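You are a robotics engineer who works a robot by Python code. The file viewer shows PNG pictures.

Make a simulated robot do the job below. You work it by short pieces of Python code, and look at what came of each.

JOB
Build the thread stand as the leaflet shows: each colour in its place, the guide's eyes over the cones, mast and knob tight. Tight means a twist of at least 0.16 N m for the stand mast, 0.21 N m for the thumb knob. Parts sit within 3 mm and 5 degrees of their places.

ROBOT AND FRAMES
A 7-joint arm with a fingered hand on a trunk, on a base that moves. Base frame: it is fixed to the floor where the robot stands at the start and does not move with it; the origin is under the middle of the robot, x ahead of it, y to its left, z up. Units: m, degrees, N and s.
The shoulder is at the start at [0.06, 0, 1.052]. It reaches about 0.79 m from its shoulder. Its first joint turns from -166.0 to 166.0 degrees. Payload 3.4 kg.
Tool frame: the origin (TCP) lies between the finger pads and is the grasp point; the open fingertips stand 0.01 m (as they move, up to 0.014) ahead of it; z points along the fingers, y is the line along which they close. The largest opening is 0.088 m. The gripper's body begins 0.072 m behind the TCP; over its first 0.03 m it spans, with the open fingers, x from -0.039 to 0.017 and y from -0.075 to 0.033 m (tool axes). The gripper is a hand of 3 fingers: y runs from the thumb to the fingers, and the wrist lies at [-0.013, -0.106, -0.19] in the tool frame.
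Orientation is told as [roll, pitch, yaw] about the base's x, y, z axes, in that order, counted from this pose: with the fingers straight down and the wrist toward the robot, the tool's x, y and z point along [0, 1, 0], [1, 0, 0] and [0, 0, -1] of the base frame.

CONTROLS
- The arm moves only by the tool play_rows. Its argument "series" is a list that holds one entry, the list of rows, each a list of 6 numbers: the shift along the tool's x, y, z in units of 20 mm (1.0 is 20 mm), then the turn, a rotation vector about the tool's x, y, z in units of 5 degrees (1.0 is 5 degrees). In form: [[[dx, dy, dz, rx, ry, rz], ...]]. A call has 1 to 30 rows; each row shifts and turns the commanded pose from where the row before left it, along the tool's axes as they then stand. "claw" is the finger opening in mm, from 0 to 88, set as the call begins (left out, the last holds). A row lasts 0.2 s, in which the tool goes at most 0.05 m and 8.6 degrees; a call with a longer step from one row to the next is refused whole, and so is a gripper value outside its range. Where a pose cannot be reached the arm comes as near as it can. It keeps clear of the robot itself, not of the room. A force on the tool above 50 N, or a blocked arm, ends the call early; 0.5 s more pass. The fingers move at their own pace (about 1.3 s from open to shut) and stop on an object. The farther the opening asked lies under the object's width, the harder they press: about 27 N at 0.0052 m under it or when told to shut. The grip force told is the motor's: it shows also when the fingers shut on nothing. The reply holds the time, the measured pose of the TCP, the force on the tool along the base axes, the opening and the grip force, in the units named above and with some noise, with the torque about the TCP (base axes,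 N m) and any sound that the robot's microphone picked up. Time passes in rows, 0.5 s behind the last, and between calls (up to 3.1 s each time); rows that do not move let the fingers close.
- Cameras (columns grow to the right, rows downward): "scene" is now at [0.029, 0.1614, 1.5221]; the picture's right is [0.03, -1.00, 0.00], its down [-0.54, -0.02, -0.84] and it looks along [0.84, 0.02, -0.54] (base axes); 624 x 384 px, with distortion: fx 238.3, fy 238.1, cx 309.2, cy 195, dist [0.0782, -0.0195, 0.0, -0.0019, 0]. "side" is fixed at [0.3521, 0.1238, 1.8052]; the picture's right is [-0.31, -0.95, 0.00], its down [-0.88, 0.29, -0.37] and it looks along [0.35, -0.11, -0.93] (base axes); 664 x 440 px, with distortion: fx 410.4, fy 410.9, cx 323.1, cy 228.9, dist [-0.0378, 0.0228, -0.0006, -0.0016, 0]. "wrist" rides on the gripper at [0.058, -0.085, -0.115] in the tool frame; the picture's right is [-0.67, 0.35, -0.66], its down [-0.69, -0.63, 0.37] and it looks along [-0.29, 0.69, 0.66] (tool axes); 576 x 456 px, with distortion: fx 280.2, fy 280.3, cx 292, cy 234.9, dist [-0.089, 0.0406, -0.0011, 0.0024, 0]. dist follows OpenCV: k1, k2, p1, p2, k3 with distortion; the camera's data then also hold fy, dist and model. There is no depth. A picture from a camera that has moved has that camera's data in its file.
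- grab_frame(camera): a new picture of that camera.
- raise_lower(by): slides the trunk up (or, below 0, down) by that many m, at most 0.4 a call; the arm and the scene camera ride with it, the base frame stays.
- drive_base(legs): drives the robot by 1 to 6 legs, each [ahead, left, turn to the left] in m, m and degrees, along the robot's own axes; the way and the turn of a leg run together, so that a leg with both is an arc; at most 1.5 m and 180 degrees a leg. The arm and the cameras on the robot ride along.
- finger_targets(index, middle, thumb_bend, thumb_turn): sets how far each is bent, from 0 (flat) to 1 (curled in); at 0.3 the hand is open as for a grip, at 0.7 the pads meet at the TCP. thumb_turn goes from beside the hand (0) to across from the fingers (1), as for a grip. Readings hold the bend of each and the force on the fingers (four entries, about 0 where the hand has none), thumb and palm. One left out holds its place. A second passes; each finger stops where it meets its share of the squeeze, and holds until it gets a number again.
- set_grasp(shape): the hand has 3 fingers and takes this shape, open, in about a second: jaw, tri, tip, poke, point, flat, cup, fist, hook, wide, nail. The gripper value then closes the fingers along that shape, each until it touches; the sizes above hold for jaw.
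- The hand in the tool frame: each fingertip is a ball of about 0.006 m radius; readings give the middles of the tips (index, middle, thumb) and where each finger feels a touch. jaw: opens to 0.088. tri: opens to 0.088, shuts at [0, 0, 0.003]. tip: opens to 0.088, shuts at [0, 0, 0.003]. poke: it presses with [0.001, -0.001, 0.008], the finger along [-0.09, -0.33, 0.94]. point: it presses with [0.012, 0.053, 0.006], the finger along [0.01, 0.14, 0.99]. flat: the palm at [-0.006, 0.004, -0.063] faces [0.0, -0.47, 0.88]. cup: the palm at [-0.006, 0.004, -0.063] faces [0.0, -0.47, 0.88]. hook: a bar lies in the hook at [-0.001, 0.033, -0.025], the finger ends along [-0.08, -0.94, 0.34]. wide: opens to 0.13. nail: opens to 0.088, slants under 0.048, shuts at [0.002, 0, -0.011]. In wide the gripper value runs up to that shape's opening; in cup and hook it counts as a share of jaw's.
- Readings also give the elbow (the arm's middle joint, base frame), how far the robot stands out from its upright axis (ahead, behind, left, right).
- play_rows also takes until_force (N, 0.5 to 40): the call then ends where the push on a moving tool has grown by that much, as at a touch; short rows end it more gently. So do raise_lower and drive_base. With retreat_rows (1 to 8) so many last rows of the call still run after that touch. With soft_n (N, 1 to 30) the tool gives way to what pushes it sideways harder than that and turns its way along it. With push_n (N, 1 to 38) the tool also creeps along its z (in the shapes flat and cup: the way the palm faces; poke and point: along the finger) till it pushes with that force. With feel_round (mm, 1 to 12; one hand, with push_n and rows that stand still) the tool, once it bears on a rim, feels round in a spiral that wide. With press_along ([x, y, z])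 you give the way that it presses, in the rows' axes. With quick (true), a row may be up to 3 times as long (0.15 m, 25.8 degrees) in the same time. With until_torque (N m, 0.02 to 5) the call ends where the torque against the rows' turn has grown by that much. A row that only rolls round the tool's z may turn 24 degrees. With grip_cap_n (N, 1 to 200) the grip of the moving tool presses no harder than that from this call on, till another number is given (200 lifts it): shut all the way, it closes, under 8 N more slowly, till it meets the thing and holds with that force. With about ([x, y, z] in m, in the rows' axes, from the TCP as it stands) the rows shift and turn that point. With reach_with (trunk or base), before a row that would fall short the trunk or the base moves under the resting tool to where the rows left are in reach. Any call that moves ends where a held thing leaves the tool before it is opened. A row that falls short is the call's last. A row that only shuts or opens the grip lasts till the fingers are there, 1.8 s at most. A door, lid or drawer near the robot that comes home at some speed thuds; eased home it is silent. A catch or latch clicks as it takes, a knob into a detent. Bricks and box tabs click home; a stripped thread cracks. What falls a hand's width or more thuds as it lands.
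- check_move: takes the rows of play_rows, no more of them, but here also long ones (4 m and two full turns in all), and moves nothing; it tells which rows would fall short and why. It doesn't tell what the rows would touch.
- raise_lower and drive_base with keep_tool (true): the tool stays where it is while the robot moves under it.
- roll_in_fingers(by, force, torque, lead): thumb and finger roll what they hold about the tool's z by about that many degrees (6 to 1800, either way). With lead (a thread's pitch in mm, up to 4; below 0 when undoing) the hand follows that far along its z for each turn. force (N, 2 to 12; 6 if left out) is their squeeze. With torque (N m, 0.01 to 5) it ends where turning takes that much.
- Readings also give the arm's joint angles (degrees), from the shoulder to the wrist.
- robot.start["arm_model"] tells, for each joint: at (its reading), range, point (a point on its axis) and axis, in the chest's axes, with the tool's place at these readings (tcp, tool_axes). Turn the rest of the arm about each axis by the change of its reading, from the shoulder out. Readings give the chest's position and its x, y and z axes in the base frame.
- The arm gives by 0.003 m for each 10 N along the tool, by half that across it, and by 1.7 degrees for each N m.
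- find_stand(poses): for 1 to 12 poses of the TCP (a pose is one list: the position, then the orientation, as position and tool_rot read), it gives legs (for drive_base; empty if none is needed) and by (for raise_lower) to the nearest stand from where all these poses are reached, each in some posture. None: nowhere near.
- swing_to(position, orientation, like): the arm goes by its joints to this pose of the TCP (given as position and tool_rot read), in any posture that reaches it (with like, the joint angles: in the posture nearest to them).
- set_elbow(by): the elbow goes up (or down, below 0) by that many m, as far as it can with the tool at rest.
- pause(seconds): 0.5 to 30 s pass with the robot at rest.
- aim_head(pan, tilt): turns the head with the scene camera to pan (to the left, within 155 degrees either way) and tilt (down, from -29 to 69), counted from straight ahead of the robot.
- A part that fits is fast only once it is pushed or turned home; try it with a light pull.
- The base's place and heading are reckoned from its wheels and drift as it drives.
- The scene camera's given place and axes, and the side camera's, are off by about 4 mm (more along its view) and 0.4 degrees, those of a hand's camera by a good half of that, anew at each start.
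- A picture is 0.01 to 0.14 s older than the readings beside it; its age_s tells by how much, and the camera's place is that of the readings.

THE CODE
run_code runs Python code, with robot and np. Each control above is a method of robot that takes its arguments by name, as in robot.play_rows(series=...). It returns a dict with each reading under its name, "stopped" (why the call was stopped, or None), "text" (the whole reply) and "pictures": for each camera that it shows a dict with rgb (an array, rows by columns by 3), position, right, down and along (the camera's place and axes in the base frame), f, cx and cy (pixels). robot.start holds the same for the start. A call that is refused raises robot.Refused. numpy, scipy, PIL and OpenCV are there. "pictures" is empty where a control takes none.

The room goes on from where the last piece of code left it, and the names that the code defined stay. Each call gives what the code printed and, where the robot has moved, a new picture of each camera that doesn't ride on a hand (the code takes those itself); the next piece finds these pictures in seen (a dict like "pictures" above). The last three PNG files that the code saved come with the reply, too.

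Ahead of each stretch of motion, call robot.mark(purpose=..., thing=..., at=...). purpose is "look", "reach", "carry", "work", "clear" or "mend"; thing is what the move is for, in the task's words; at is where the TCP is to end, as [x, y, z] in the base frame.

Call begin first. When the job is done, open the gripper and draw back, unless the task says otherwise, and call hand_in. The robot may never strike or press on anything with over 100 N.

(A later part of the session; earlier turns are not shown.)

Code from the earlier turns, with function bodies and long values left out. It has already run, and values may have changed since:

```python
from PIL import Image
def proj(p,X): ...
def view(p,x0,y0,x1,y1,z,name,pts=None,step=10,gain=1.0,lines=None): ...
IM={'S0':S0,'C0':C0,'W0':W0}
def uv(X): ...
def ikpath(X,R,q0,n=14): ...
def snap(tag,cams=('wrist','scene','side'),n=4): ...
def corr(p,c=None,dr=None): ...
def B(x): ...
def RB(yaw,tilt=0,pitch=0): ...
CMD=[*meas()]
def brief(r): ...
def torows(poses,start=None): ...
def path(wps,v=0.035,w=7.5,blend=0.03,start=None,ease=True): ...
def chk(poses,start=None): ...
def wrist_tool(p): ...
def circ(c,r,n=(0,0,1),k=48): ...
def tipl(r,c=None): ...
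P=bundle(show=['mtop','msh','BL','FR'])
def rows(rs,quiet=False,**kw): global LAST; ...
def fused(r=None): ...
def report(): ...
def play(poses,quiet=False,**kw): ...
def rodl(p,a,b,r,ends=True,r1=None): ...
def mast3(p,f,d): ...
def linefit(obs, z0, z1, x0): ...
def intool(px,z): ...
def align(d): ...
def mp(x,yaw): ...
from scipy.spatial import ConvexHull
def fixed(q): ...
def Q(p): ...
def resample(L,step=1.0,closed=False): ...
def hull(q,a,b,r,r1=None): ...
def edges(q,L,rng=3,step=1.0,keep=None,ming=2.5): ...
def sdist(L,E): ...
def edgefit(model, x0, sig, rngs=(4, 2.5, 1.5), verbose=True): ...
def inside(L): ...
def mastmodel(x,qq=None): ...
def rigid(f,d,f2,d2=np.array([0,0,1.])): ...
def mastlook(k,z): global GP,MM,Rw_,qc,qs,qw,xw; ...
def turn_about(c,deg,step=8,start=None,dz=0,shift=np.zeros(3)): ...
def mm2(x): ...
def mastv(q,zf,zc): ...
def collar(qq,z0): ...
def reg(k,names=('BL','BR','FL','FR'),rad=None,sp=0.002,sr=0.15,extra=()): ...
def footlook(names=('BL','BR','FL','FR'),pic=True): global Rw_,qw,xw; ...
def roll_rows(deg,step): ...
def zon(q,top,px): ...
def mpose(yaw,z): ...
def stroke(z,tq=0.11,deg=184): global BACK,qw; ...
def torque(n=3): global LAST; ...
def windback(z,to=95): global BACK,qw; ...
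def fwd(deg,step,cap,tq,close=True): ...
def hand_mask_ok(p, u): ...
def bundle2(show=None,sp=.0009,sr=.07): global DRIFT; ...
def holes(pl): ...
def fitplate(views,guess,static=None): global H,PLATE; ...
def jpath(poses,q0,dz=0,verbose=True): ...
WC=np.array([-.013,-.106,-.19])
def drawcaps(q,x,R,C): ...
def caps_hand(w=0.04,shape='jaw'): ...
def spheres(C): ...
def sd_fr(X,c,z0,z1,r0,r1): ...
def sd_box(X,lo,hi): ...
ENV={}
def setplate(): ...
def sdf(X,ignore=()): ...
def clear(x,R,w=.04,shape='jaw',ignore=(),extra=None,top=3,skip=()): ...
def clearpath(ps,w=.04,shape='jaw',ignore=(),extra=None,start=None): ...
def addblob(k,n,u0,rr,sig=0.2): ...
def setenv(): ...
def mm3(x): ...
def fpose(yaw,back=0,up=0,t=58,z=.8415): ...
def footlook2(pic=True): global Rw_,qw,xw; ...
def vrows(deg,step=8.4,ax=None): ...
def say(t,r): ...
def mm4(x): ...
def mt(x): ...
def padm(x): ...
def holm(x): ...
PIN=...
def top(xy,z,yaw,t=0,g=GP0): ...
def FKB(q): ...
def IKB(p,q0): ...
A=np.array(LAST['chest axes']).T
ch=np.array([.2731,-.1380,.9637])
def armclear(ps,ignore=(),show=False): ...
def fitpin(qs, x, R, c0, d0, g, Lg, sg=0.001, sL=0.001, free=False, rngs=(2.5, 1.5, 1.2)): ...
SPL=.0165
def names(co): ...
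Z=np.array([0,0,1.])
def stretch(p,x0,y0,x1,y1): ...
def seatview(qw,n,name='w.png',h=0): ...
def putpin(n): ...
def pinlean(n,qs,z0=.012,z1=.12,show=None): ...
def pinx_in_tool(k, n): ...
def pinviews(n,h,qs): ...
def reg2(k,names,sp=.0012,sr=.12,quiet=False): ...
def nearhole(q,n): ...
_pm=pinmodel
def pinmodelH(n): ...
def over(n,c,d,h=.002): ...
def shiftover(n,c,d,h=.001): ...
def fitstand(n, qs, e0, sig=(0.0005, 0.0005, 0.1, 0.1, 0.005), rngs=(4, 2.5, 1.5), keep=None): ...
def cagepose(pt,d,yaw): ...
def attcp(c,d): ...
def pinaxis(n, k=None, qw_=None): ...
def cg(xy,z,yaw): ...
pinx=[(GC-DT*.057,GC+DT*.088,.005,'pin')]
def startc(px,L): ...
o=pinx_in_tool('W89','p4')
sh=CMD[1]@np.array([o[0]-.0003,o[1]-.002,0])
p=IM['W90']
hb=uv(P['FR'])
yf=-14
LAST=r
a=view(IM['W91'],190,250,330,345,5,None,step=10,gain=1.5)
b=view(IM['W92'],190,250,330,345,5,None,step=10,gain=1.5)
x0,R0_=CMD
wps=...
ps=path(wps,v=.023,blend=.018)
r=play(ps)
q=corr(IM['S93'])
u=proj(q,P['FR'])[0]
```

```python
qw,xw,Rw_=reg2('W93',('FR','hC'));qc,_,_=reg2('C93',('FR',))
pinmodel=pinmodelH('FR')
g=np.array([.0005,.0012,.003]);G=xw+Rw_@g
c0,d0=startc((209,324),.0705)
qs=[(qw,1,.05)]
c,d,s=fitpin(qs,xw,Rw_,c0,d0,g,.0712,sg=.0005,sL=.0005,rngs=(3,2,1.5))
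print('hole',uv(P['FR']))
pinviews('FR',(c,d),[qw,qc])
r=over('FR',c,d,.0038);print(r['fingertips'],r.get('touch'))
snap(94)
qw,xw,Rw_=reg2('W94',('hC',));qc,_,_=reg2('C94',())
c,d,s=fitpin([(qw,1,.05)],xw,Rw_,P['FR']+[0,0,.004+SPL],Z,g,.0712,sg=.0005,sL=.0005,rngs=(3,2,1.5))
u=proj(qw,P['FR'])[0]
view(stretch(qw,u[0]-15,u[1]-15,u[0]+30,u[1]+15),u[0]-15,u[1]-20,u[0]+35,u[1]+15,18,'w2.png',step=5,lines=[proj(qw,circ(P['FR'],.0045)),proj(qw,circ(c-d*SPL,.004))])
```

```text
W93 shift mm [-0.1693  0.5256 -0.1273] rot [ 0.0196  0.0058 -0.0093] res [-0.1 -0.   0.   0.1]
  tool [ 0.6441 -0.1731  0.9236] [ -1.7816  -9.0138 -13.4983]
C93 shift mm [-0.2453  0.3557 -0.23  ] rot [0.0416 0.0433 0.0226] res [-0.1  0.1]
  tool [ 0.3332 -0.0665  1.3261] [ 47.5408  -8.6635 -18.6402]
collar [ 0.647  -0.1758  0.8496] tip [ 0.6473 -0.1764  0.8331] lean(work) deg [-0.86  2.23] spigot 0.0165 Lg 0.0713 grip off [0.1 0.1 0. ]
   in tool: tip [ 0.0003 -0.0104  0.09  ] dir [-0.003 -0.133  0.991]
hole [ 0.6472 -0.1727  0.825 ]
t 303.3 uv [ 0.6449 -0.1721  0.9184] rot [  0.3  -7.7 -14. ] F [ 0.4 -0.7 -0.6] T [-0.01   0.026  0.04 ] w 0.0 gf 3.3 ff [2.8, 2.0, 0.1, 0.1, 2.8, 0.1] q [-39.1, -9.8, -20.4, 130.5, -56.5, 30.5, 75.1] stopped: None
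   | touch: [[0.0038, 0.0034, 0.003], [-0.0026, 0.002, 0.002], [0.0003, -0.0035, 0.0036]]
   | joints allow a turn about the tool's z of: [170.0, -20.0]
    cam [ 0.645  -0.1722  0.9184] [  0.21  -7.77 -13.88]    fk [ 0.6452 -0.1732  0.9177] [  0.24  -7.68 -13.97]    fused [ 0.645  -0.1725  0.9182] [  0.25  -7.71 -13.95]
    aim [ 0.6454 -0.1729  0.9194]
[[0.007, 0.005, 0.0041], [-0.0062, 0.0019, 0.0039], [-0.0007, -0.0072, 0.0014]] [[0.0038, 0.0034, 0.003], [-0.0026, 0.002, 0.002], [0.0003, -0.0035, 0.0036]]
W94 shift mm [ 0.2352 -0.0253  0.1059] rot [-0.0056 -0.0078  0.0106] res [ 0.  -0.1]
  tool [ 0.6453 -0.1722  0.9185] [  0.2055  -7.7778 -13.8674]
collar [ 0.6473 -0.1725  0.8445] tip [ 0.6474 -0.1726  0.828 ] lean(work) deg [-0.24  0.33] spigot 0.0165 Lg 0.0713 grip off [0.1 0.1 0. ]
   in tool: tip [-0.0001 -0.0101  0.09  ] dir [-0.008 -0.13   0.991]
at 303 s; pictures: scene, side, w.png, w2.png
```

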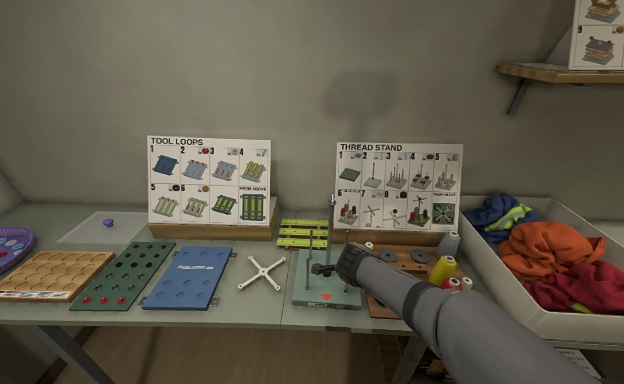

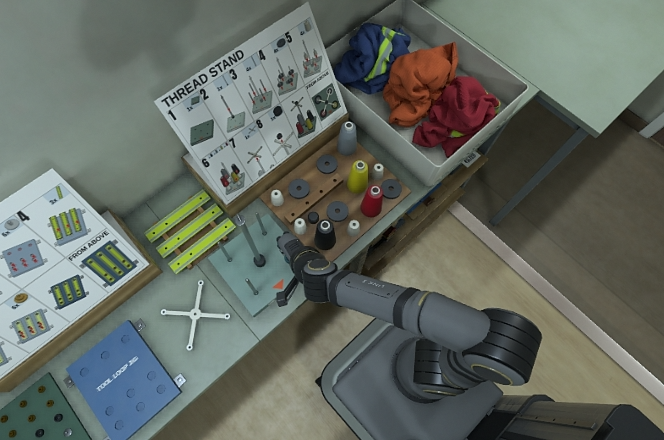

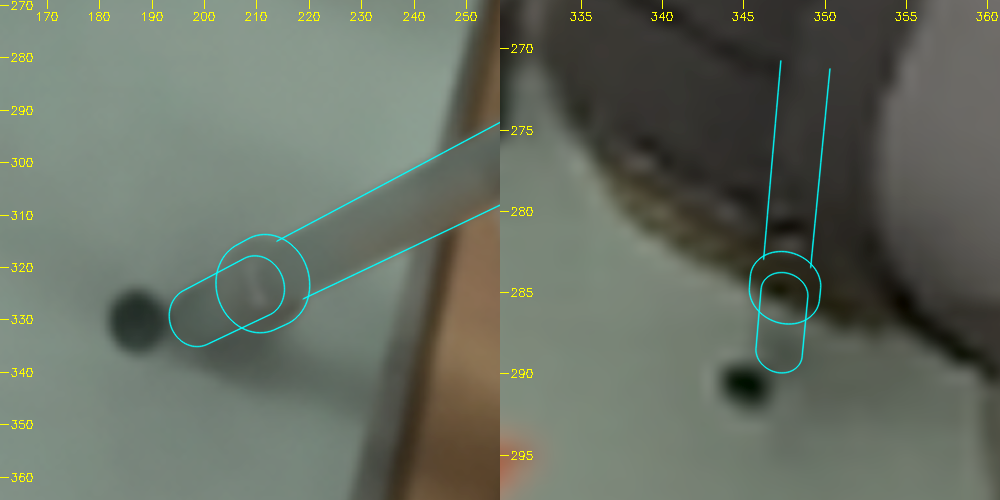

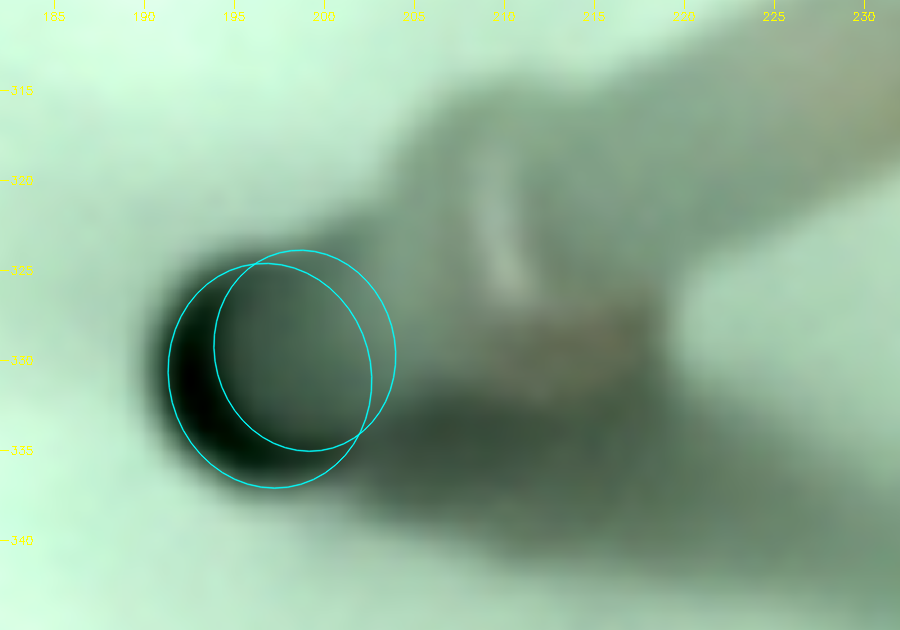

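```python
CMD[:]=xw,Rw_
x0=xw+B([-.0003,.0004,0])
r=play([(x0-[0,0,dz],Rw_) for dz in(0,.002,.004,.006,.008)],until_force=3);print(r['fingertips'],r.get('touch'))
snap(95,('wrist',))
qw,xw,Rw_=reg2('W95',('hC',))
c,d=fitstand('FR',[(qw,1,.04)],[0,0,0,0,.013],sig=(.0005,.0005,.012,.012,.006))
u=proj(qw,P['FR'])[0]
view(stretch(qw,u[0]-15,u[1]-15,u[0]+30,u[1]+15),u[0]-15,u[1]-20,u[0]+35,u[1]+15,18,'w2.png',step=5,lines=[proj(qw,circ(P['FR'],.0045)),proj(qw,circ(c-d*SPL,.004))])
dt_=pinaxis('FR')
```

```text
t 304.7 uv [ 0.6459 -0.1697  0.9123] rot [  0.3  -7.8 -14. ] F [0.8 0.3 2.5] T [ 0.013  0.005 -0.04 ] w 0.0 gf 2.9 ff [3.0, 2.1, 0.0, 0.0, 3.1, 0.0] q [-38.8, -8.8, -19.7, 130.9, -58.0, 29.8, 77.5] stopped: None
   | touch: [[0.0041, 0.0024, 0.003], [-0.0033, 0.0015, 0.0019], [0.0004, -0.0013, 0.0034]]
   | joints allow a turn about the tool's z of: [170.0, -20.0]
    cam [ 0.6451 -0.1689  0.9124] [  0.3   -7.78 -13.96]    fk [ 0.6453 -0.1699  0.9116] [  0.29  -7.73 -13.99]    fused [ 0.6454 -0.1695  0.9121] [  0.29  -7.77 -13.99]
    aim [ 0.645  -0.1718  0.9105]
[[0.007, 0.005, 0.0041], [-0.0062, 0.0019, 0.0039], [-0.0007, -0.0072, 0.0014]] [[0.0041, 0.0024, 0.003], [-0.0033, 0.0015, 0.0019], [0.0004, -0.0013, 0.0034]]
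W95 shift mm [ 0.2712 -0.0305  0.1288] rot [-0.0069 -0.0088  0.0124] res [ 0.  -0.1]
  tool [ 0.6454 -0.169   0.9126] [  0.2932  -7.789  -13.9477]
FR lean [1.95 0.11] collar h 10.4 off [1.  0.1] top [ 0.6528 -0.1723  0.9623] [16, 29, 29]
cage centre [0.0003 0.0025] lean [0.65 2.27]
at 305 s; pictures: scene, side, w2.png
```

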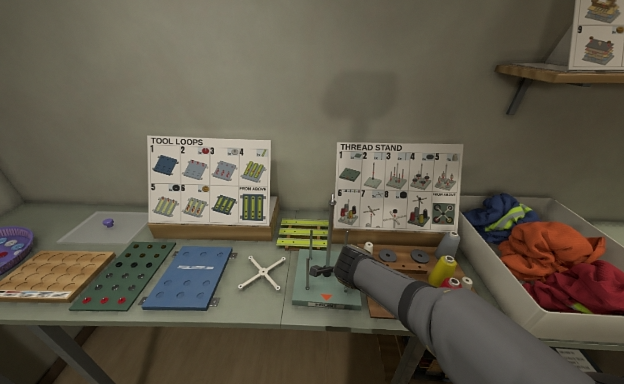

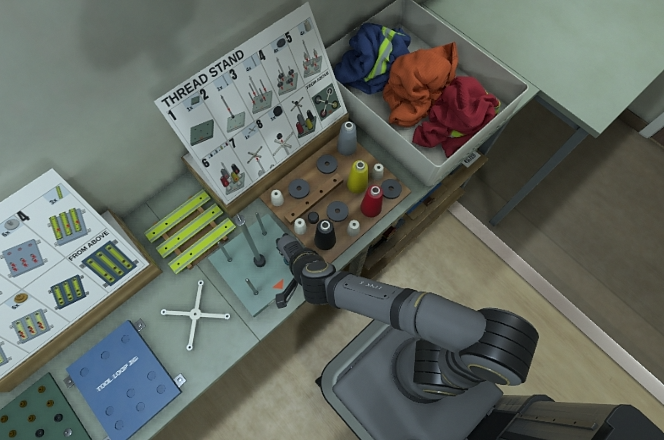

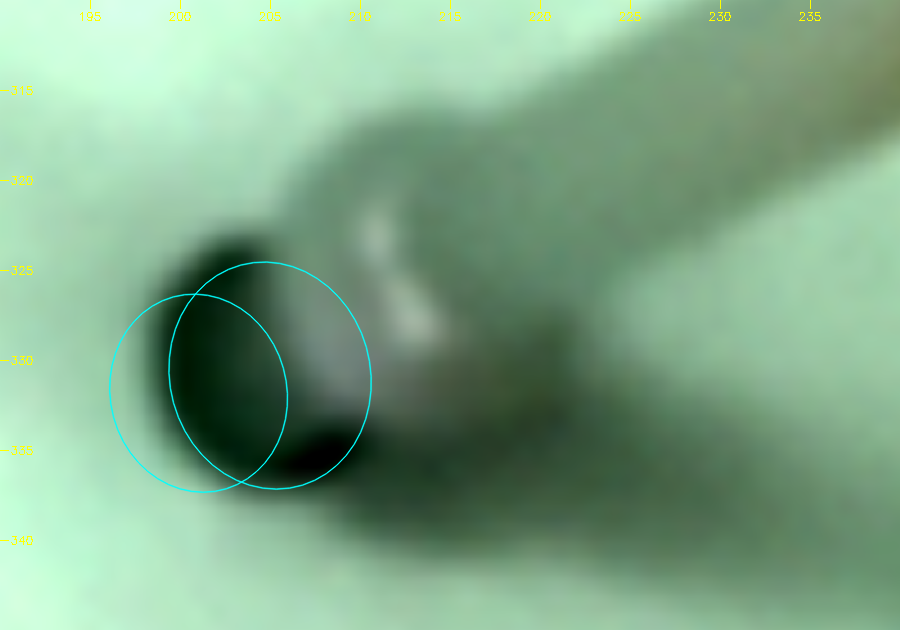

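```python
robot.mark(purpose='work',thing='fourth spool pin',at=[float(a) for a in xw-[0,0,.024]])
CMD[:]=xw,Rw_
x0=xw+B([.0003,-.0028,0])
r=play([(x0-[0,0,dz],Rw_) for dz in(.001,.005,.009,.013,.016,.019)],until_force=9);print(r['fingertips'],r.get('touch'))
snap(96,('wrist',))
qw,xw,Rw_=reg2('W96',('hC',))
dt_=pinaxis('FR')
c,d=fitstand('FR',[(qw,1,.04)],[0,0,0,0,.006],sig=(.0007,.0007,.012,.012,.006))
view(qw,180,230,360,360,6,'w.png',step=10,gain=1.5,lines=[m[1] for m in _pm([(qw,1,.127)],P['FR']+[0,0,c[2]-.825],Z)]+tipl(LAST))
```

```text
t 306.4 uv [ 0.6448 -0.1735  0.8948] rot [  0.6  -8.  -14. ] F [-0.3  0.9  7.5] T [ 0.041 -0.007 -0.03 ] w 0.0 gf 3.2 ff [4.7, 3.9, 0.0, 0.0, 2.3, 2.5] q [-37.3, -7.0, -19.4, 132.9, -63.0, 26.6, 83.1] stopped: None
   | touch: [[0.0045, 0.0038, 0.0028], [-0.0033, 0.0043, -0.0001], [0.0, -0.0001, 0.003]]
   | joints allow a turn about the tool's z of: [180.0, -10.0]
    cam [ 0.6451 -0.1747  0.8956] [  0.35  -7.97 -13.97]    fk [ 0.645  -0.1738  0.8947] [  0.56  -7.89 -14.07]    fused [ 0.645 -0.174  0.895] [  0.5   -7.95 -14.02]
    aim [ 0.6457 -0.1718  0.8936]
[[0.0081, 0.0042, 0.0038], [-0.0078, 0.0002, 0.0026], [-0.0001, -0.0061, 0.002]] [[0.0045, 0.0038, 0.0028], [-0.0033, 0.0043, -0.0001], [0.0, -0.0001, 0.003]]
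W96 shift mm [ 0.1545  0.475  -0.8027] rot [0.0486 0.0028 0.011 ] res [-0.2 -0. ]
  tool [ 0.6453 -0.1742  0.8947] [  0.3973  -7.9558 -13.9688]
cage centre [0.0006 0.0037] lean [ 1.71 -1.52]
FR lean [ 0.08 -0.03] collar h 4.8 off [-0.1 -0.2] top [ 0.6472 -0.173   0.9568] [17, 31, 25]
at 306 s; pictures: scene, side, w.png
```

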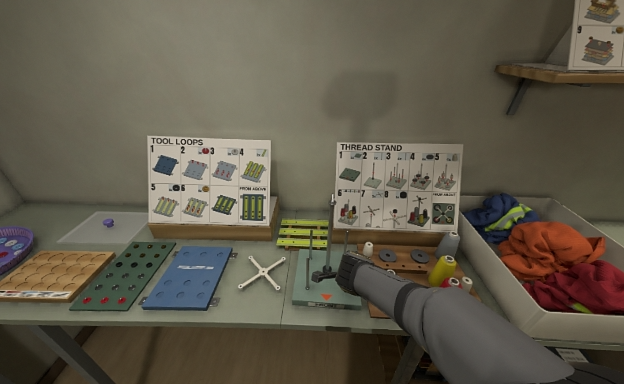

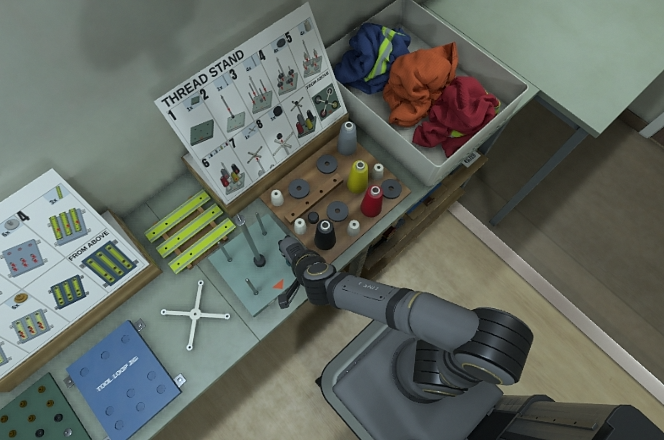

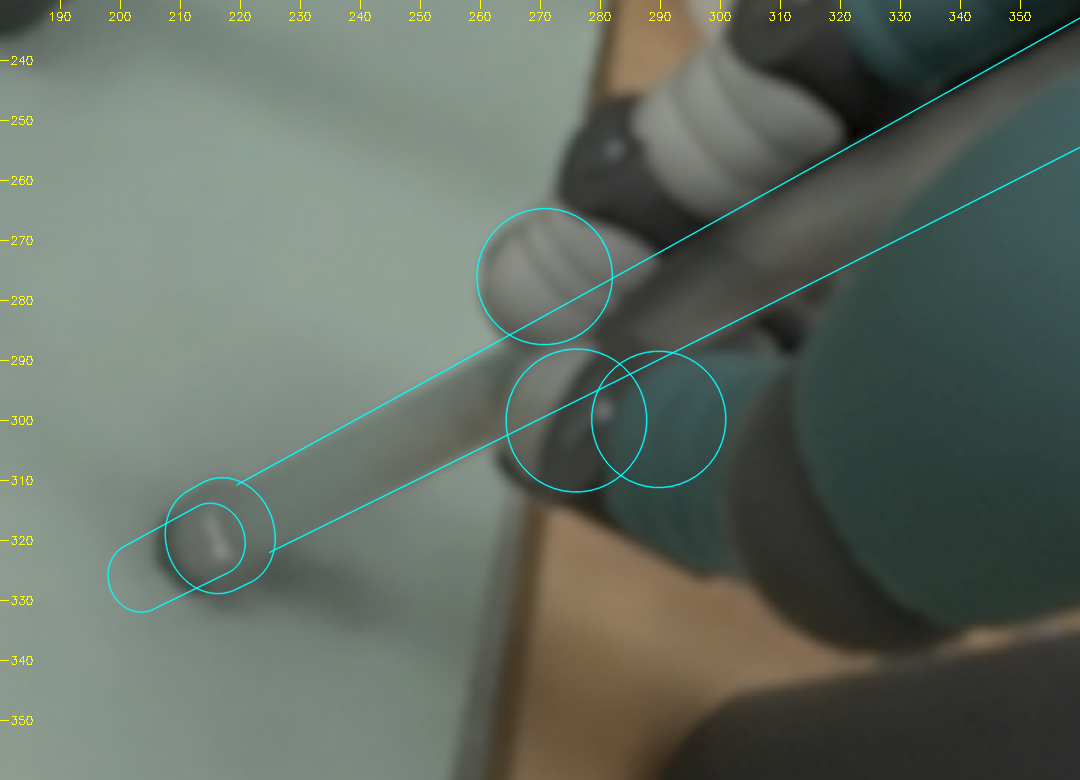

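```python
dd=B([.024,-.023,1]);dd/=np.linalg.norm(dd)
x0,R0_=rigid(P['FR'],dd,P['FR'])(xw,Rw_)
CMD[:]=xw,Rw_
r=play([(x0-[0,0,dz],R0_) for dz in(0,.002,.004,.006,.008,.010,.012,.012)],until_force=11);print(r['fingertips'],r.get('touch'))
snap(97,('wrist',))
qw,xw,Rw_=reg2('W97',('hC',))
pinaxis('FR');seatview(qw,'FR')
```

```text
t 308.2 uv [ 0.6422 -0.1721  0.8858] rot [ -0.7  -9.8 -13.9] F [-1.   0.3 12.4] T [-0.101 -0.152  0.   ] w 0.0 gf 3.2 ff [6.5, 5.9, 0.0, 0.1, 1.0, 7.1] q [-36.7, -5.7, -17.4, 134.8, -72.2, 26.8, 92.9] stopped: None
   | touch: [[0.004, 0.0047, 0.002], [-0.0043, 0.0051, -0.0012], [0.0002, 0.001, 0.0023]]
   | joints allow a turn about the tool's z of: [180.0, -20.0]
   | heard: snap
    cam [ 0.644  -0.1719  0.8848] [ -0.66  -9.84 -13.67]    fk [ 0.6434 -0.1728  0.8848] [ -0.75  -9.79 -13.75]    fused [ 0.6432 -0.1723  0.8851] [ -0.7   -9.81 -13.78]
    aim [ 0.6436 -0.1725  0.8827]
[[0.0081, 0.0042, 0.0038], [-0.0078, 0.0002, 0.0026], [-0.0003, -0.0038, 0.0013]] [[0.004, 0.0047, 0.002], [-0.0043, 0.0051, -0.0012], [0.0002, 0.001, 0.0023]]
W97 shift mm [ 0.0096 -0.0019  0.0076] rot [-0.0004 -0.0003  0.0004] res [ 0. -0.]
  tool [ 0.644  -0.1719  0.8848] [ -0.6587  -9.8411 -13.67  ]
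cage centre [-0.0002  0.0048] lean [ 1.62 -0.59]
at 308 s; pictures: scene, side, w.png
```

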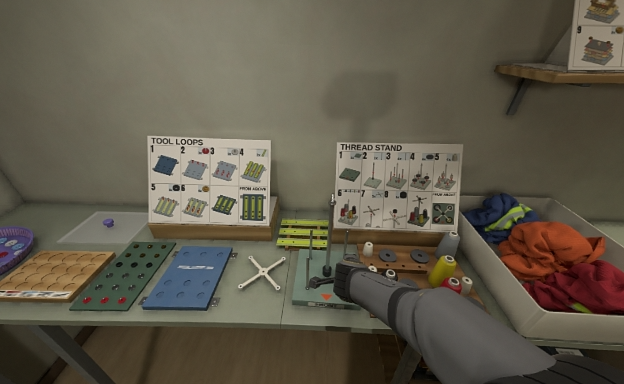

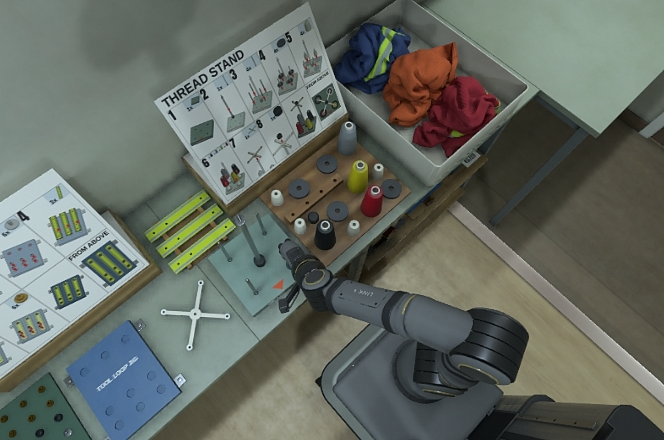

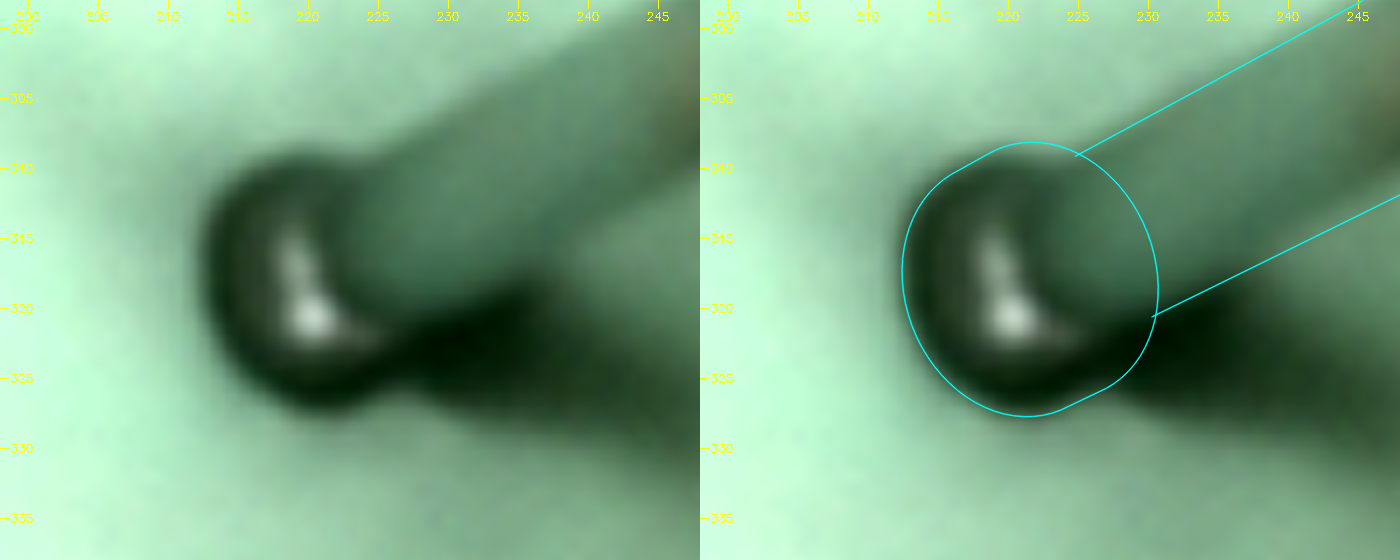

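```python
x0,R0_=CMD
r=play([(x0+[0,0,dz],R0_) for dz in(.004,.008,.012,.014)]);print(r['fingertips'],r.get('touch'))
snap(98,('wrist',));qw,xw,Rw_=reg2('W98',('hC',));seatview(qw,'FR','w2.png')
putpin('FR')
QN=np.array([0,5,0,115,0,30,0.])
def ikat(pose,dz=0,q0=None):
    x,R=pose;best=None
    if q0 is None:
        w=uv(x+R@WC)-uv(ch);q0=QN.copy();q0[0]=-np.degrees(np.arctan2(w[1],w[0]))
    q,e=ikpath(A.T@(x-ch-[0,0,dz]),A.T@R,np.array(q0,float),n=14);return q,e
def padpose(xy,z,yaw,t):
    R=RB(yaw,t);return (B([xy[0],xy[1],z])-R@np.array([0.0005,0,.002]),R)
for n in('dA','dB','dC','dD'):
    print(n)
    for t in(0,12,25):
        print('  t',t,' '.join('%d:%.0f%s'%(y,*(lambda c:(c[0],c[1][:3]))(clear(*padpose(uv(P[n]),.8135,y,t),w=.066,shape='tip',ignore=(n,'tray','table'))[0])) for y in range(-110,71,10)))
for n in('FL','FR','BL','BR'):
    print(n,' '.join('%d:%.0f%s'%(y,*(lambda c:(c[0],c[1][:5]))(clear(*padpose(uv(P[n]),.831,y,25),w=.066,shape='tip',ignore=('pin'+n,'plate','table'))[0])) for y in range(-120,71,10)))
print(clear(*padpose(uv(P['FL']),.831,-20,25),w=.066,shape='tip',ignore=('plate','table')))
```

```text
t 309.6 uv [ 0.6442 -0.1716  0.8934] rot [ -0.8  -9.3 -13.8] F [-1.1 -0.5 -5.8] T [ 0.003  0.031 -0.01 ] w 0.0 gf 3.0 ff [5.7, 5.7, 0.0, 0.0, 0.9, 0.0] q [-37.0, -6.8, -17.6, 133.8, -67.7, 27.9, 87.9] stopped: None
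   | touch: [[0.0035, 0.0051, 0.0019], [-0.004, 0.007, -0.0006], [-0.0002, 0.0008, 0.0012]]
   | joints allow a turn about the tool's z of: [180.0, -20.0]
    cam [ 0.644  -0.1724  0.8927] [ -0.89  -9.2  -13.87]    fk [ 0.645  -0.1727  0.8936] [ -0.84  -9.17 -13.81]    fused [ 0.6444 -0.1722  0.8932] [ -0.84  -9.23 -13.83]
    aim [ 0.6432 -0.1723  0.8991]
[[0.0081, 0.0042, 0.0038], [-0.0078, 0.0002, 0.0026], [0.0006, -0.0055, 0.0013]] [[0.0035, 0.0051, 0.0019], [-0.004, 0.007, -0.0006], [-0.0002, 0.0008, 0.0012]]
W98 shift mm [ 0.6403  0.3472 -0.4327] rot [ 0.0285 -0.0118  0.0328] res [-0.1 -0.1]
  tool [ 0.6448 -0.1719  0.8922] [ -0.8594  -9.209  -13.8452]
dA
  t 0 -110:-18lea -100:-7lea -90:5hA -80:10hA -70:16hA -60:10rac -50:5rac -40:1rac -30:-3rac -20:-5rac -10:-7rac 0:-8rac 10:-7rac 20:-5rac 30:-2rac 40:2rac 50:6rac 60:3hA 70:0hA
  t 12 -110:2hA -100:3hA -90:7hA -80:11hA -70:13rac -60:7rac -50:2rac -40:-1rac -30:-4rac -20:-6rac -10:-8rac 0:-8rac 10:-6rac 20:-4rac 30:-1rac 40:1lea 50:2lea 60:3lea 70:2hA
  t 25 -110:-17pin -100:-1pin -90:7hA -80:11hA -70:8bla -60:3rac -50:-1rac -40:-4rac -30:-5rac -20:-7rac -10:-8rac 0:-8rac 10:-6rac 20:-4rac 30:-3lea 40:-6lea 50:-7lea 60:-8lea 70:-9lea
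dB
  t 0 -110:-23lea -100:-12lea -90:-0gre -80:2gre -70:7gre -60:8lea -50:4lea -40:1lea -30:-1lea -20:-3sta -10:-4sta 0:-4sta 10:-3sta 20:-1sta 30:1lea 40:2yel 50:0gre 60:-5gre 70:-6gre
  t 12 -110:4lea -100:3gre -90:0gre -80:0gre -70:3gre -60:8gre -50:4yel -40:-4yel -30:-8yel -20:-9yel -10:-5yel 0:-4sta 10:-4sta 20:-3sta 30:-6gre 40:-12gre 50:-14gre 60:-12gre 70:-12gre
  t 25 -110:9gre -100:6gre -90:2gre -80:-1gre -70:-1gre -60:-12yel -50:-24yel -40:-24yel -30:-24yel -20:-16yel -10:-6gre 0:-9gre 10:-13gre 20:-20gre 30:-28gre 40:-26gre 50:-24gre 60:-20gre 70:-14lea
dC
  t 0 -110:8bla -100:1bla -90:-4bla -80:-5bla -70:-5bla -60:-3bla -50:3bla -40:4bla -30:2bla -20:5bla -10:3hC 0:3hC 10:6hC 20:-0red 30:-4red 40:-5red 50:-4red 60:-1red 70:3yel
  t 12 -110:-12bla -100:-12bla -90:-12bla -80:-10bla -70:-2bla -60:8bla -50:12bla -40:10hC -30:6hC -20:4hC -10:-0red 0:-8red 10:-12red 20:-12red 30:-12red 40:-8red 50:-6yel 60:-11yel 70:-12yel
  t 25 -110:-24bla -100:-24bla -90:-15bla -80:-1bla -70:8red -60:6red -50:4hC -40:1hC -30:-2red -20:-11red -10:-23red 0:-24red 10:-24red 20:-23red 30:-11red 40:-22yel 50:-24yel 60:-24yel 70:-22yel
dD
  t 0 -110:-6red -100:-6red -90:-6red -80:-4red -70:2red -60:6red -50:5red -40:9hD -30:2hD -20:-4hD -10:-6hD 0:-3hD 10:2hD 20:2bin 30:-6bin 40:-14bin 50:-19bin 60:-23bin 70:-24bin
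  t 12 -110:-12red -100:-9red -90:-2red -80:8red -70:12red -60:12red -50:15red -40:13hD -30:7hD -20:1hD -10:-4hD 0:-6bin 10:-16bin 20:-24bin 30:-31bin 40:-33bin 50:-33bin 60:-33bin 70:-33bin
  t 25 -110:-11red -100:2red -90:7red -80:9red -70:12red -60:17red -50:15bin -40:12bin -30:7hD -20:-10bin -10:-25bin 0:-36bin 10:-43bin 20:-45bin 30:-45bin 40:-45bin 50:-45bin 60:-45bin 70:-45bin
FL -120:26guide -110:26guide -100:27guide -90:30guide -80:29foot -70:24foot -60:20foot -50:15foot -40:12foot -30:12foot -20:14foot -10:19foot 0:18mast 10:12mast 20:0pinFR 30:-16pinFR 40:-29pinFR 50:-22pinFR 60:-5mast 70:-14mast
FR -120:-5pinFL -110:12pinFL -100:7pinFL -90:3pinFL -80:8pinFL -70:21pinFL -60:30tray -50:33tray -40:30black -30:28black -20:27black -10:26black 0:21black 10:10black 20:-1black 30:-6black 40:-7black 50:-6black 60:0black 70:12black
BL -120:12foot -110:14foot -100:19foot -90:18mast -80:12mast -70:0pinFL -60:-16pinFL -50:-29pinFL -40:-22pinFL -30:-5mast -20:-14mast -10:-24mast 0:-24mast 10:-14mast 20:-9mast 30:-16pinBR 40:-29pinBR 50:-22pinBR 60:-5pinBR 70:12pinBR
BR -120:-5mast -110:-14mast -100:-24mast -90:-24mast -80:-14mast -70:-9mast -60:-16pinFR -50:-29pinFR -40:-22pinFR -30:-5pinFR -20:12pinFR -10:7pinFR 0:3pinFR 10:8pinFR 20:21pinFR 30:27strip 40:25strip 50:24strip 60:25strip 70:23rack
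[(7.8, 'pinFL', 'mid'), (14.2, 'foot', 'fing'), (20.6, 'mast', 'fing')]
at 310 s; pictures: scene, side, w2.png
```

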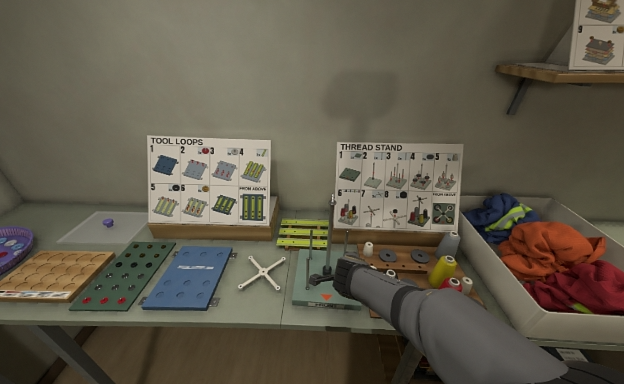

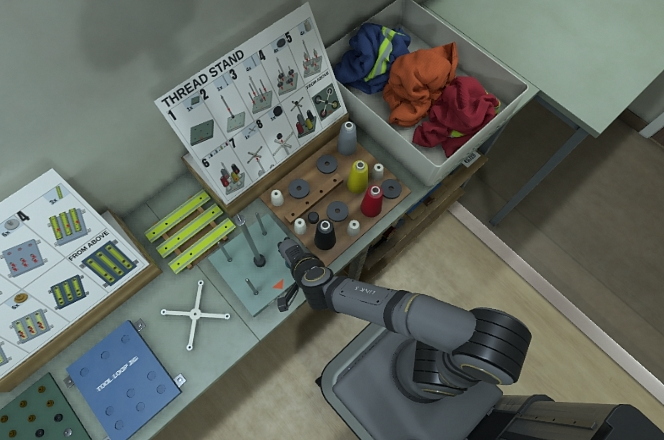

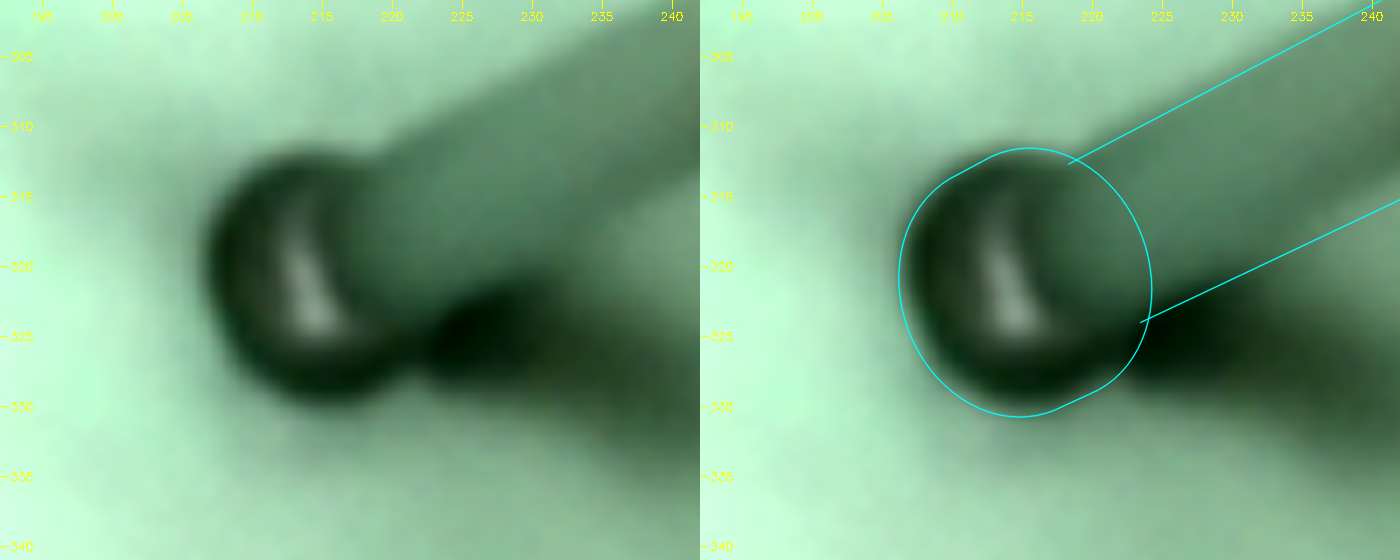

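```python
snap(99)
def handlines(q,x,R,w,shape):
    L=[]
    for a,b,r,n in caps_hand(w,shape):
        pts=[]
        for c_ in(a,b):
            X=x+R@c_;pts.append(proj(q,circ(X,r,X-q['position'],24)))
        X=np.vstack(pts);H_=X[ConvexHull(X).vertices];L.append(np.vstack([H_,H_[:1]]))
    return L
x,R=CMD
q=corr(IM['S99']);view(q,255,215,375,325,8,'s.png',step=20,gain=1.4,lines=handlines(q,x,R,.003,'jaw'))
q=corr(IM['C89']);x,R=wrist_tool(IM['W89']);view(q,400,205,490,275,10,'c.png',step=20,gain=1.4,lines=handlines(q,x,R,.026,'jaw'))
for n,ys in(('dA',range(-88,-60,4)),('dB',list(range(-120,-96,4))+list(range(-68,-48,4))),('dC',range(-76,-40,4)),('dD',range(-70,-40,4))):
    print(n)
    for t in(12,16,20,24):
        print('  t',t,' '.join('%d:%.0f%s'%(y,*(lambda c:(c[0],c[1][:3]+'/'+c[2][:3]))(clear(*padpose(uv(P[n]),.8135,y,t),w=.065,shape='tip',ignore=(n,'tray','table'))[0])) for y in ys))
for dz in(0,-.08):
    print(dz)
    for n,y,t,z in(('dA',-76,20,.8135),('dB',-60,12,.8135),('dB',-110,22,.8135),('dC',-60,18,.8135),('dD',-58,24,.8135),('BL',-92,24,.831),('BL',-92,24,.97),('FL',-70,24,.831),('FL',-70,24,.97),('FR',-50,24,.831),('FR',-50,24,.97),('BR',30,24,.831),('BR',30,24,.97)):
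        q,e=ikat(padpose(uv(P[n]),z,y,t),dz);print('  ',n,y,t,z,q.round(0),round(e,4))
```

```text
dA
  t 12 -88:8hA/tip -84:10hA/tip -80:12hA/tip -76:14hA/tip -72:14rac/thu -68:12rac/thu -64:9rac/thu
  t 16 -88:8hA/tip -84:10hA/tip -80:12hA/tip -76:14hA/tip -72:12rac/thu -68:10rac/thu -64:8rac/thu
  t 20 -88:8hA/tip -84:10hA/tip -80:12hA/tip -76:14rac/thu -72:11rac/thu -68:9rac/thu -64:7rac/thu
  t 24 -88:8hA/tip -84:10hA/tip -80:12hA/tip -76:12rac/thu -72:10rac/thu -68:8rac/thu -64:5rac/thu
dB
  t 12 -120:-6lea/cam -116:-2lea/cam -112:2lea/cam -108:7lea/cam -104:5gre/fin -100:3gre/fin -68:4gre/fin -64:6gre/fin -60:8gre/fin -56:10rac/thu -52:6yel/fla
  t 16 -120:2lea/cam -116:6lea/cam -112:11lea/cam -108:9gre/tip -104:7gre/fin -100:4gre/fin -68:2gre/fin -64:4gre/fin -60:6gre/fin -56:2yel/fla -52:-3yel/fla
  t 20 -120:10lea/cam -116:13gre/tip -112:11gre/tip -108:9gre/tip -104:8gre/tip -100:6gre/fin -68:1gre/fin -64:3gre/fin -60:-2yel/fla -56:-7yel/fla -52:-12yel/fla
  t 24 -120:14rac/mid -116:13gre/tip -112:11gre/tip -108:9gre/tip -104:7gre/tip -100:6gre/tip -68:-0gre/fin -64:-4yel/fla -60:-10yel/fla -56:-16yel/fla -52:-20yel/fla
dC
  t 12 -76:-7bla/fla -72:-4bla/fla -68:-0bla/fla -64:4bla/fla -60:8bla/fla -56:12bla/cam -52:12bla/cam -48:12bla/cam -44:12bla/cam
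  t 16 -76:-5bla/fla -72:-1bla/fla -68:4bla/fla -64:9bla/fla -60:14bla/fla -56:14bla/cam -52:13hC/thu -48:10hC/thu -44:9hC/thu
  t 20 -76:-2bla/fla -72:4bla/fla -68:9bla/fla -64:11red/pal -60:11red/pal -56:11red/pal -52:9hC/thu -48:7hC/thu -44:6hC/thu
  t 24 -76:4bla/fla -72:9bla/fla -68:8red/pal -64:7red/pal -60:7red/pal -56:7red/pal -52:6hC/thu -48:4hC/thu -44:3hC/thu
dD
  t 12 -70:12red/cam -66:12red/cam -62:12red/cam -58:12red/cam -54:13red/cam -50:15red/cam -46:17hD/tip -42:15hD/tip
  t 16 -70:13red/tip -66:14red/cam -62:14red/cam -58:15red/cam -54:17red/cam -50:19red/cam -46:17hD/tip -42:15hD/tip
  t 20 -70:13red/tip -66:14red/tip -62:16red/tip -58:18red/tip -54:20bin/pal -50:19bin/pal -46:17hD/tip -42:15hD/tip
  t 24 -70:13red/tip -66:14red/tip -62:16red/tip -58:18red/tip -54:17bin/pal -50:16bin/pal -46:14bin/pal -42:13bin/pal
0
   dA -76 20 0.8135 [ -7.  36. -10.  93. -49.  34. 121.] 0.0
   dB -60 12 0.8135 [  9.  41. -11.  83. -26.  25.  70.] 0.0
   dB -110 22 0.8135 [  5.  51.  -6.  67. -43.  58. 132.] 0.0
   dC -60 18 0.8135 [  0.  14. -13. 127. -80.  14. 130.] 0.0
   dD -58 24 0.8135 [ 82.  23.  41. 122.  48.  -3. -31.] 0.0001
   BL -92 24 0.831 [-36.  47.  -4.  70. -42.  74. 150.] 0.0
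   BL -92 24 0.97 [-35.  40.  -3.  57. -41.  90. 136.] 0.0
   FL -70 24 0.831 [-43.  21.  -2. 114. -55.  55. 157.] 0.0
   FL -70 24 0.97 [-41.   7.   0. 104. -46.  70. 136.] 0.0
   FR -50 24 0.831 [-19.   4.  -0. 138. -83.  27. 151.] 0.0
   FR -50 24 0.97 [-14. -14.   4. 126. -41.  40. 102.] 0.0
   BR 30 24 0.831 [ 13.  38.   5.  87.  51.  49. -63.] 0.0
   BR 30 24 0.97 [ 11.  28.   2.  75.  43.  64. -45.] 0.0
-0.08
   dA -76 20 0.8135 [ -3.  28.  -6.  89. -43.  43. 109.] 0.0
   dB -60 12 0.8135 [ 13.  33.  -6.  79. -24.  36.  63.] 0.0
   dB -110 22 0.8135 [  6.  44.  -5.  63. -41.  66. 124.] 0.0
   dC -60 18 0.8135 [ 11.   2.  -2. 123. -45.  23.  90.] 0.0
   dD -58 24 0.8135 [ 45.   7.   2. 119.  39.  15. -12.] 0.0
   BL -92 24 0.831 [-35.  42.  -3.  65. -41.  82. 142.] 0.0
   BL -92 24 0.97 [-34.  45.  -3.  33. -42. 103. 123.] 0.0
   FL -70 24 0.831 [-42.  12.  -1. 110. -49.  63. 145.] 0.0
   FL -70 24 0.97 [-40.   5.   1.  91. -44.  81. 126.] 0.0
   FR -50 24 0.831 [-15.  -9.   3. 133. -54.  33. 118.] 0.0
   FR -50 24 0.97 [-13. -17.   5. 113. -32.  52.  89.] 0.0
   BR 30 24 0.831 [ 11.  31.   3.  82.  46.  57. -53.] 0.0
   BR 30 24 0.97 [ 10.  28.   2.  61.  40.  75. -35.] 0.0
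at 310 s; pictures: s.png, c.png
```

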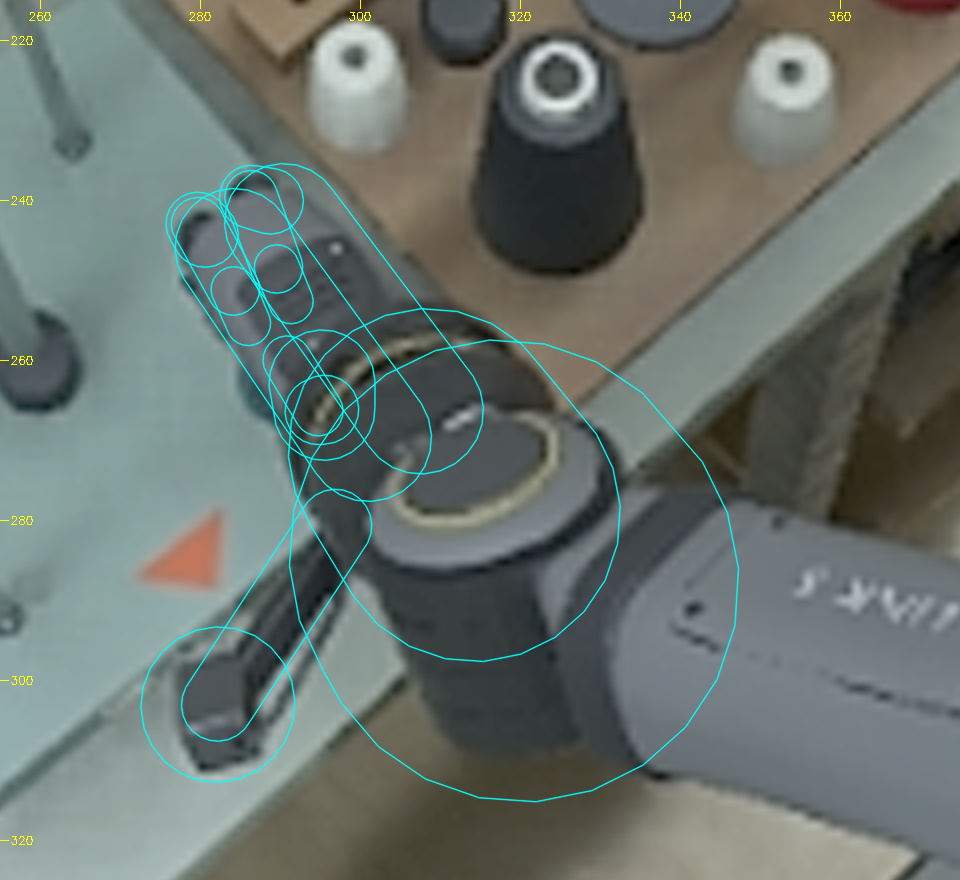

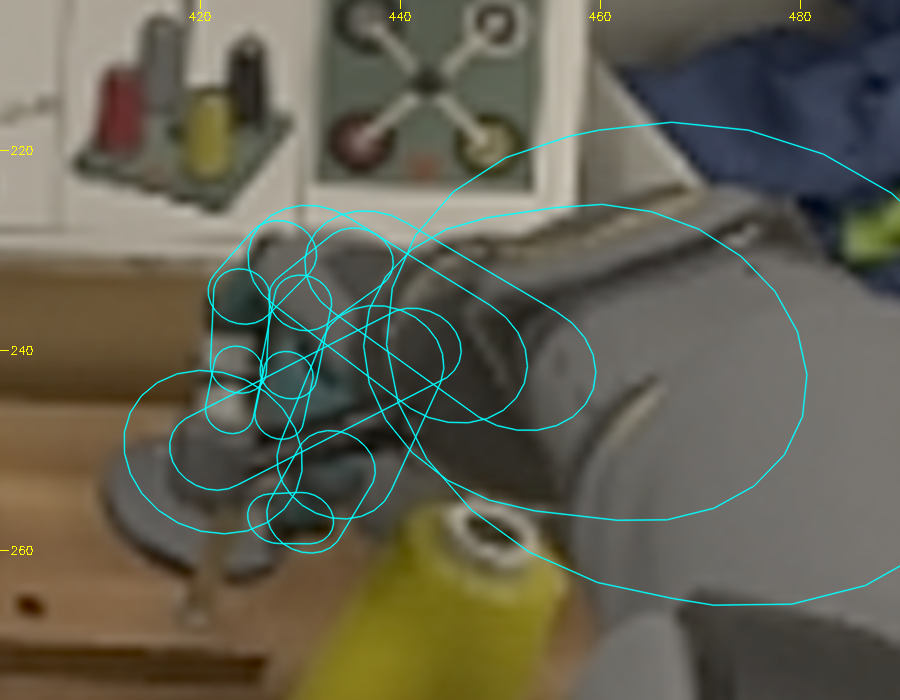

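```python
CMD[:]=xw,Rw_
x0,R0_=CMD
dA=uv(P['dA'])
YA,TA=-77,22
wps=[(x0+[0,0,.082],R0_),padpose([.69,-.24],.995,-35,8),padpose([.775,-.315],.98,-66,18),padpose(dA,.95,YA,TA)]
ps=path(wps,v=.032,w=7.5,blend=.025);print(len(ps));clearpath(ps,w=.036);armclear(ps);chk(ps)
print(clear(*padpose(dA,.95,YA,TA),w=.088,shape='tip'),clear(*padpose(dA,.89,YA,TA),w=.088,shape='tip'))
```

```text
13
clearance [(4.7, 'pinFR', 'palm', 0), (34.4, 'mast', 'cam', 7), (36.5, 'collar', 'cam', 7), (62.3, 'foot', 'tip', 0), (62.3, 'plate', 'tip', 0)]
forearm [(70, 'collar', 12), (72, 'mast', 12), (141, 'pinFR', 12)] j6 28.0 49.0 end [  1.  23.  -1.  85. -42.  49. 105.] maxstep 12.0
13 every row is in reach
fingertips at the last pose, as now bent (base frame): [[0.871, 0.027, 0.953], [0.857, 0.02, 0.948], [0.859, 0.029, 0.952]]
[(67.0, 'leaflet', 'tip'), (68.1, 'collar', 'wrist'), (69.6, 'mast', 'wrist')] [(37.0, 'leaflet', 'tip'), (38.1, 'stand', 'tip'), (39.2, 'hA', 'tip')]
at 310 s; pictures: scene, side
```

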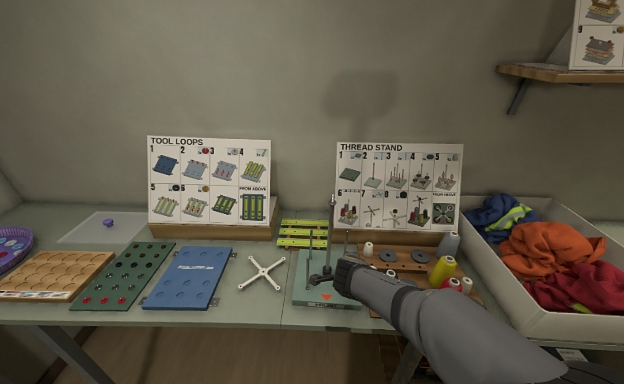

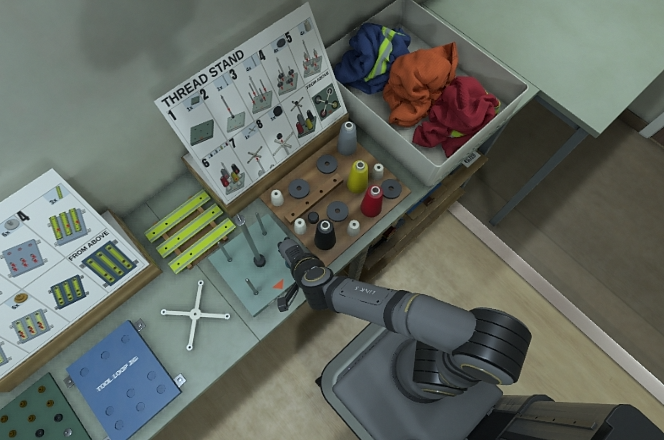

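```python
robot.mark(purpose='reach',thing='first felt pad',at=[float(a) for a in padpose(dA,.8135,YA,TA)[0]])
r=rows([[0]*6]+torows(ps),claw=40)
r=robot.set_grasp(shape='tip');LAST=r
r=robot.raise_lower(by=-0.06);LAST=r;CMD[:]=fused();brief(r);report()
print(r['chest position'],r['fingertips'])
snap(100)
q=corr(IM['W100'])
def padl(q,c,R=None,r=.028,th=.0085,rh=.0055):
    n=Z if R is None else R
    return [hull(q,c-n*th,c,r),proj(q,circ(c,r,n)),proj(q,circ(c,rh,n))]
view(IM['W100'],0,0,576,456,2,'w2.png',step=50,gain=1.3,pts=proj(q,[P[n] for n in('hA','hB','dB','grey','yellow')]),lines=padl(q,P['dA'])+padl(q,P['dB'])+tipl(LAST))
```

```text
t 314.5 uv [ 0.7951 -0.3317  0.9517] rot [ 22.1   0.3 -77.2] F [ 0.1 -0.8 -0.6] T [0.007 0.041 0.01 ] w 0.0395 gf 0.1 ff [0.0, 0.1, 0.0, 0.0, 0.0, 0.0] q [-26.4, 27.1, -37.1, 85.4, -19.7, 44.1, 92.4] stopped: None
   | joints allow a turn about the tool's z of: [60.0, -50.0]
    cam [ 0.7965 -0.3325  0.9515] [ 22.02   0.24 -77.07]    fk [ 0.797  -0.3327  0.9511] [ 21.94   0.41 -77.15]    fused [ 0.7962 -0.3323  0.9514] [ 22.02   0.32 -77.14]
t 316.6 uv [ 0.7961 -0.3321  0.8917] rot [ 22.1   0.3 -77.2] F [ 0.2 -0.3  0.2] T [0.008 0.018 0.   ] w 0.0823 gf 0.1 ff [0.1, 0.0, 0.0, 0.0, 0.0, 0.0] q [-28.2, 27.6, -39.7, 85.5, -17.9, 43.7, 91.3] stopped: None
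    cam [ 0.7954 -0.332   0.8915] [ 22.17   0.35 -77.05]    fk [ 0.7962 -0.3332  0.8921] [ 22.08   0.3  -77.16]    fused [ 0.7959 -0.3325  0.8918] [ 22.12   0.32 -77.14]
[0.2734, -0.1383, 0.9027] [[-0.0002, 0.0489, 0.0019], [-0.0076, -0.0037, -0.0398], [-0.0005, -0.0502, 0.0004]]
at 317 s; pictures: scene, side, w2.png
```

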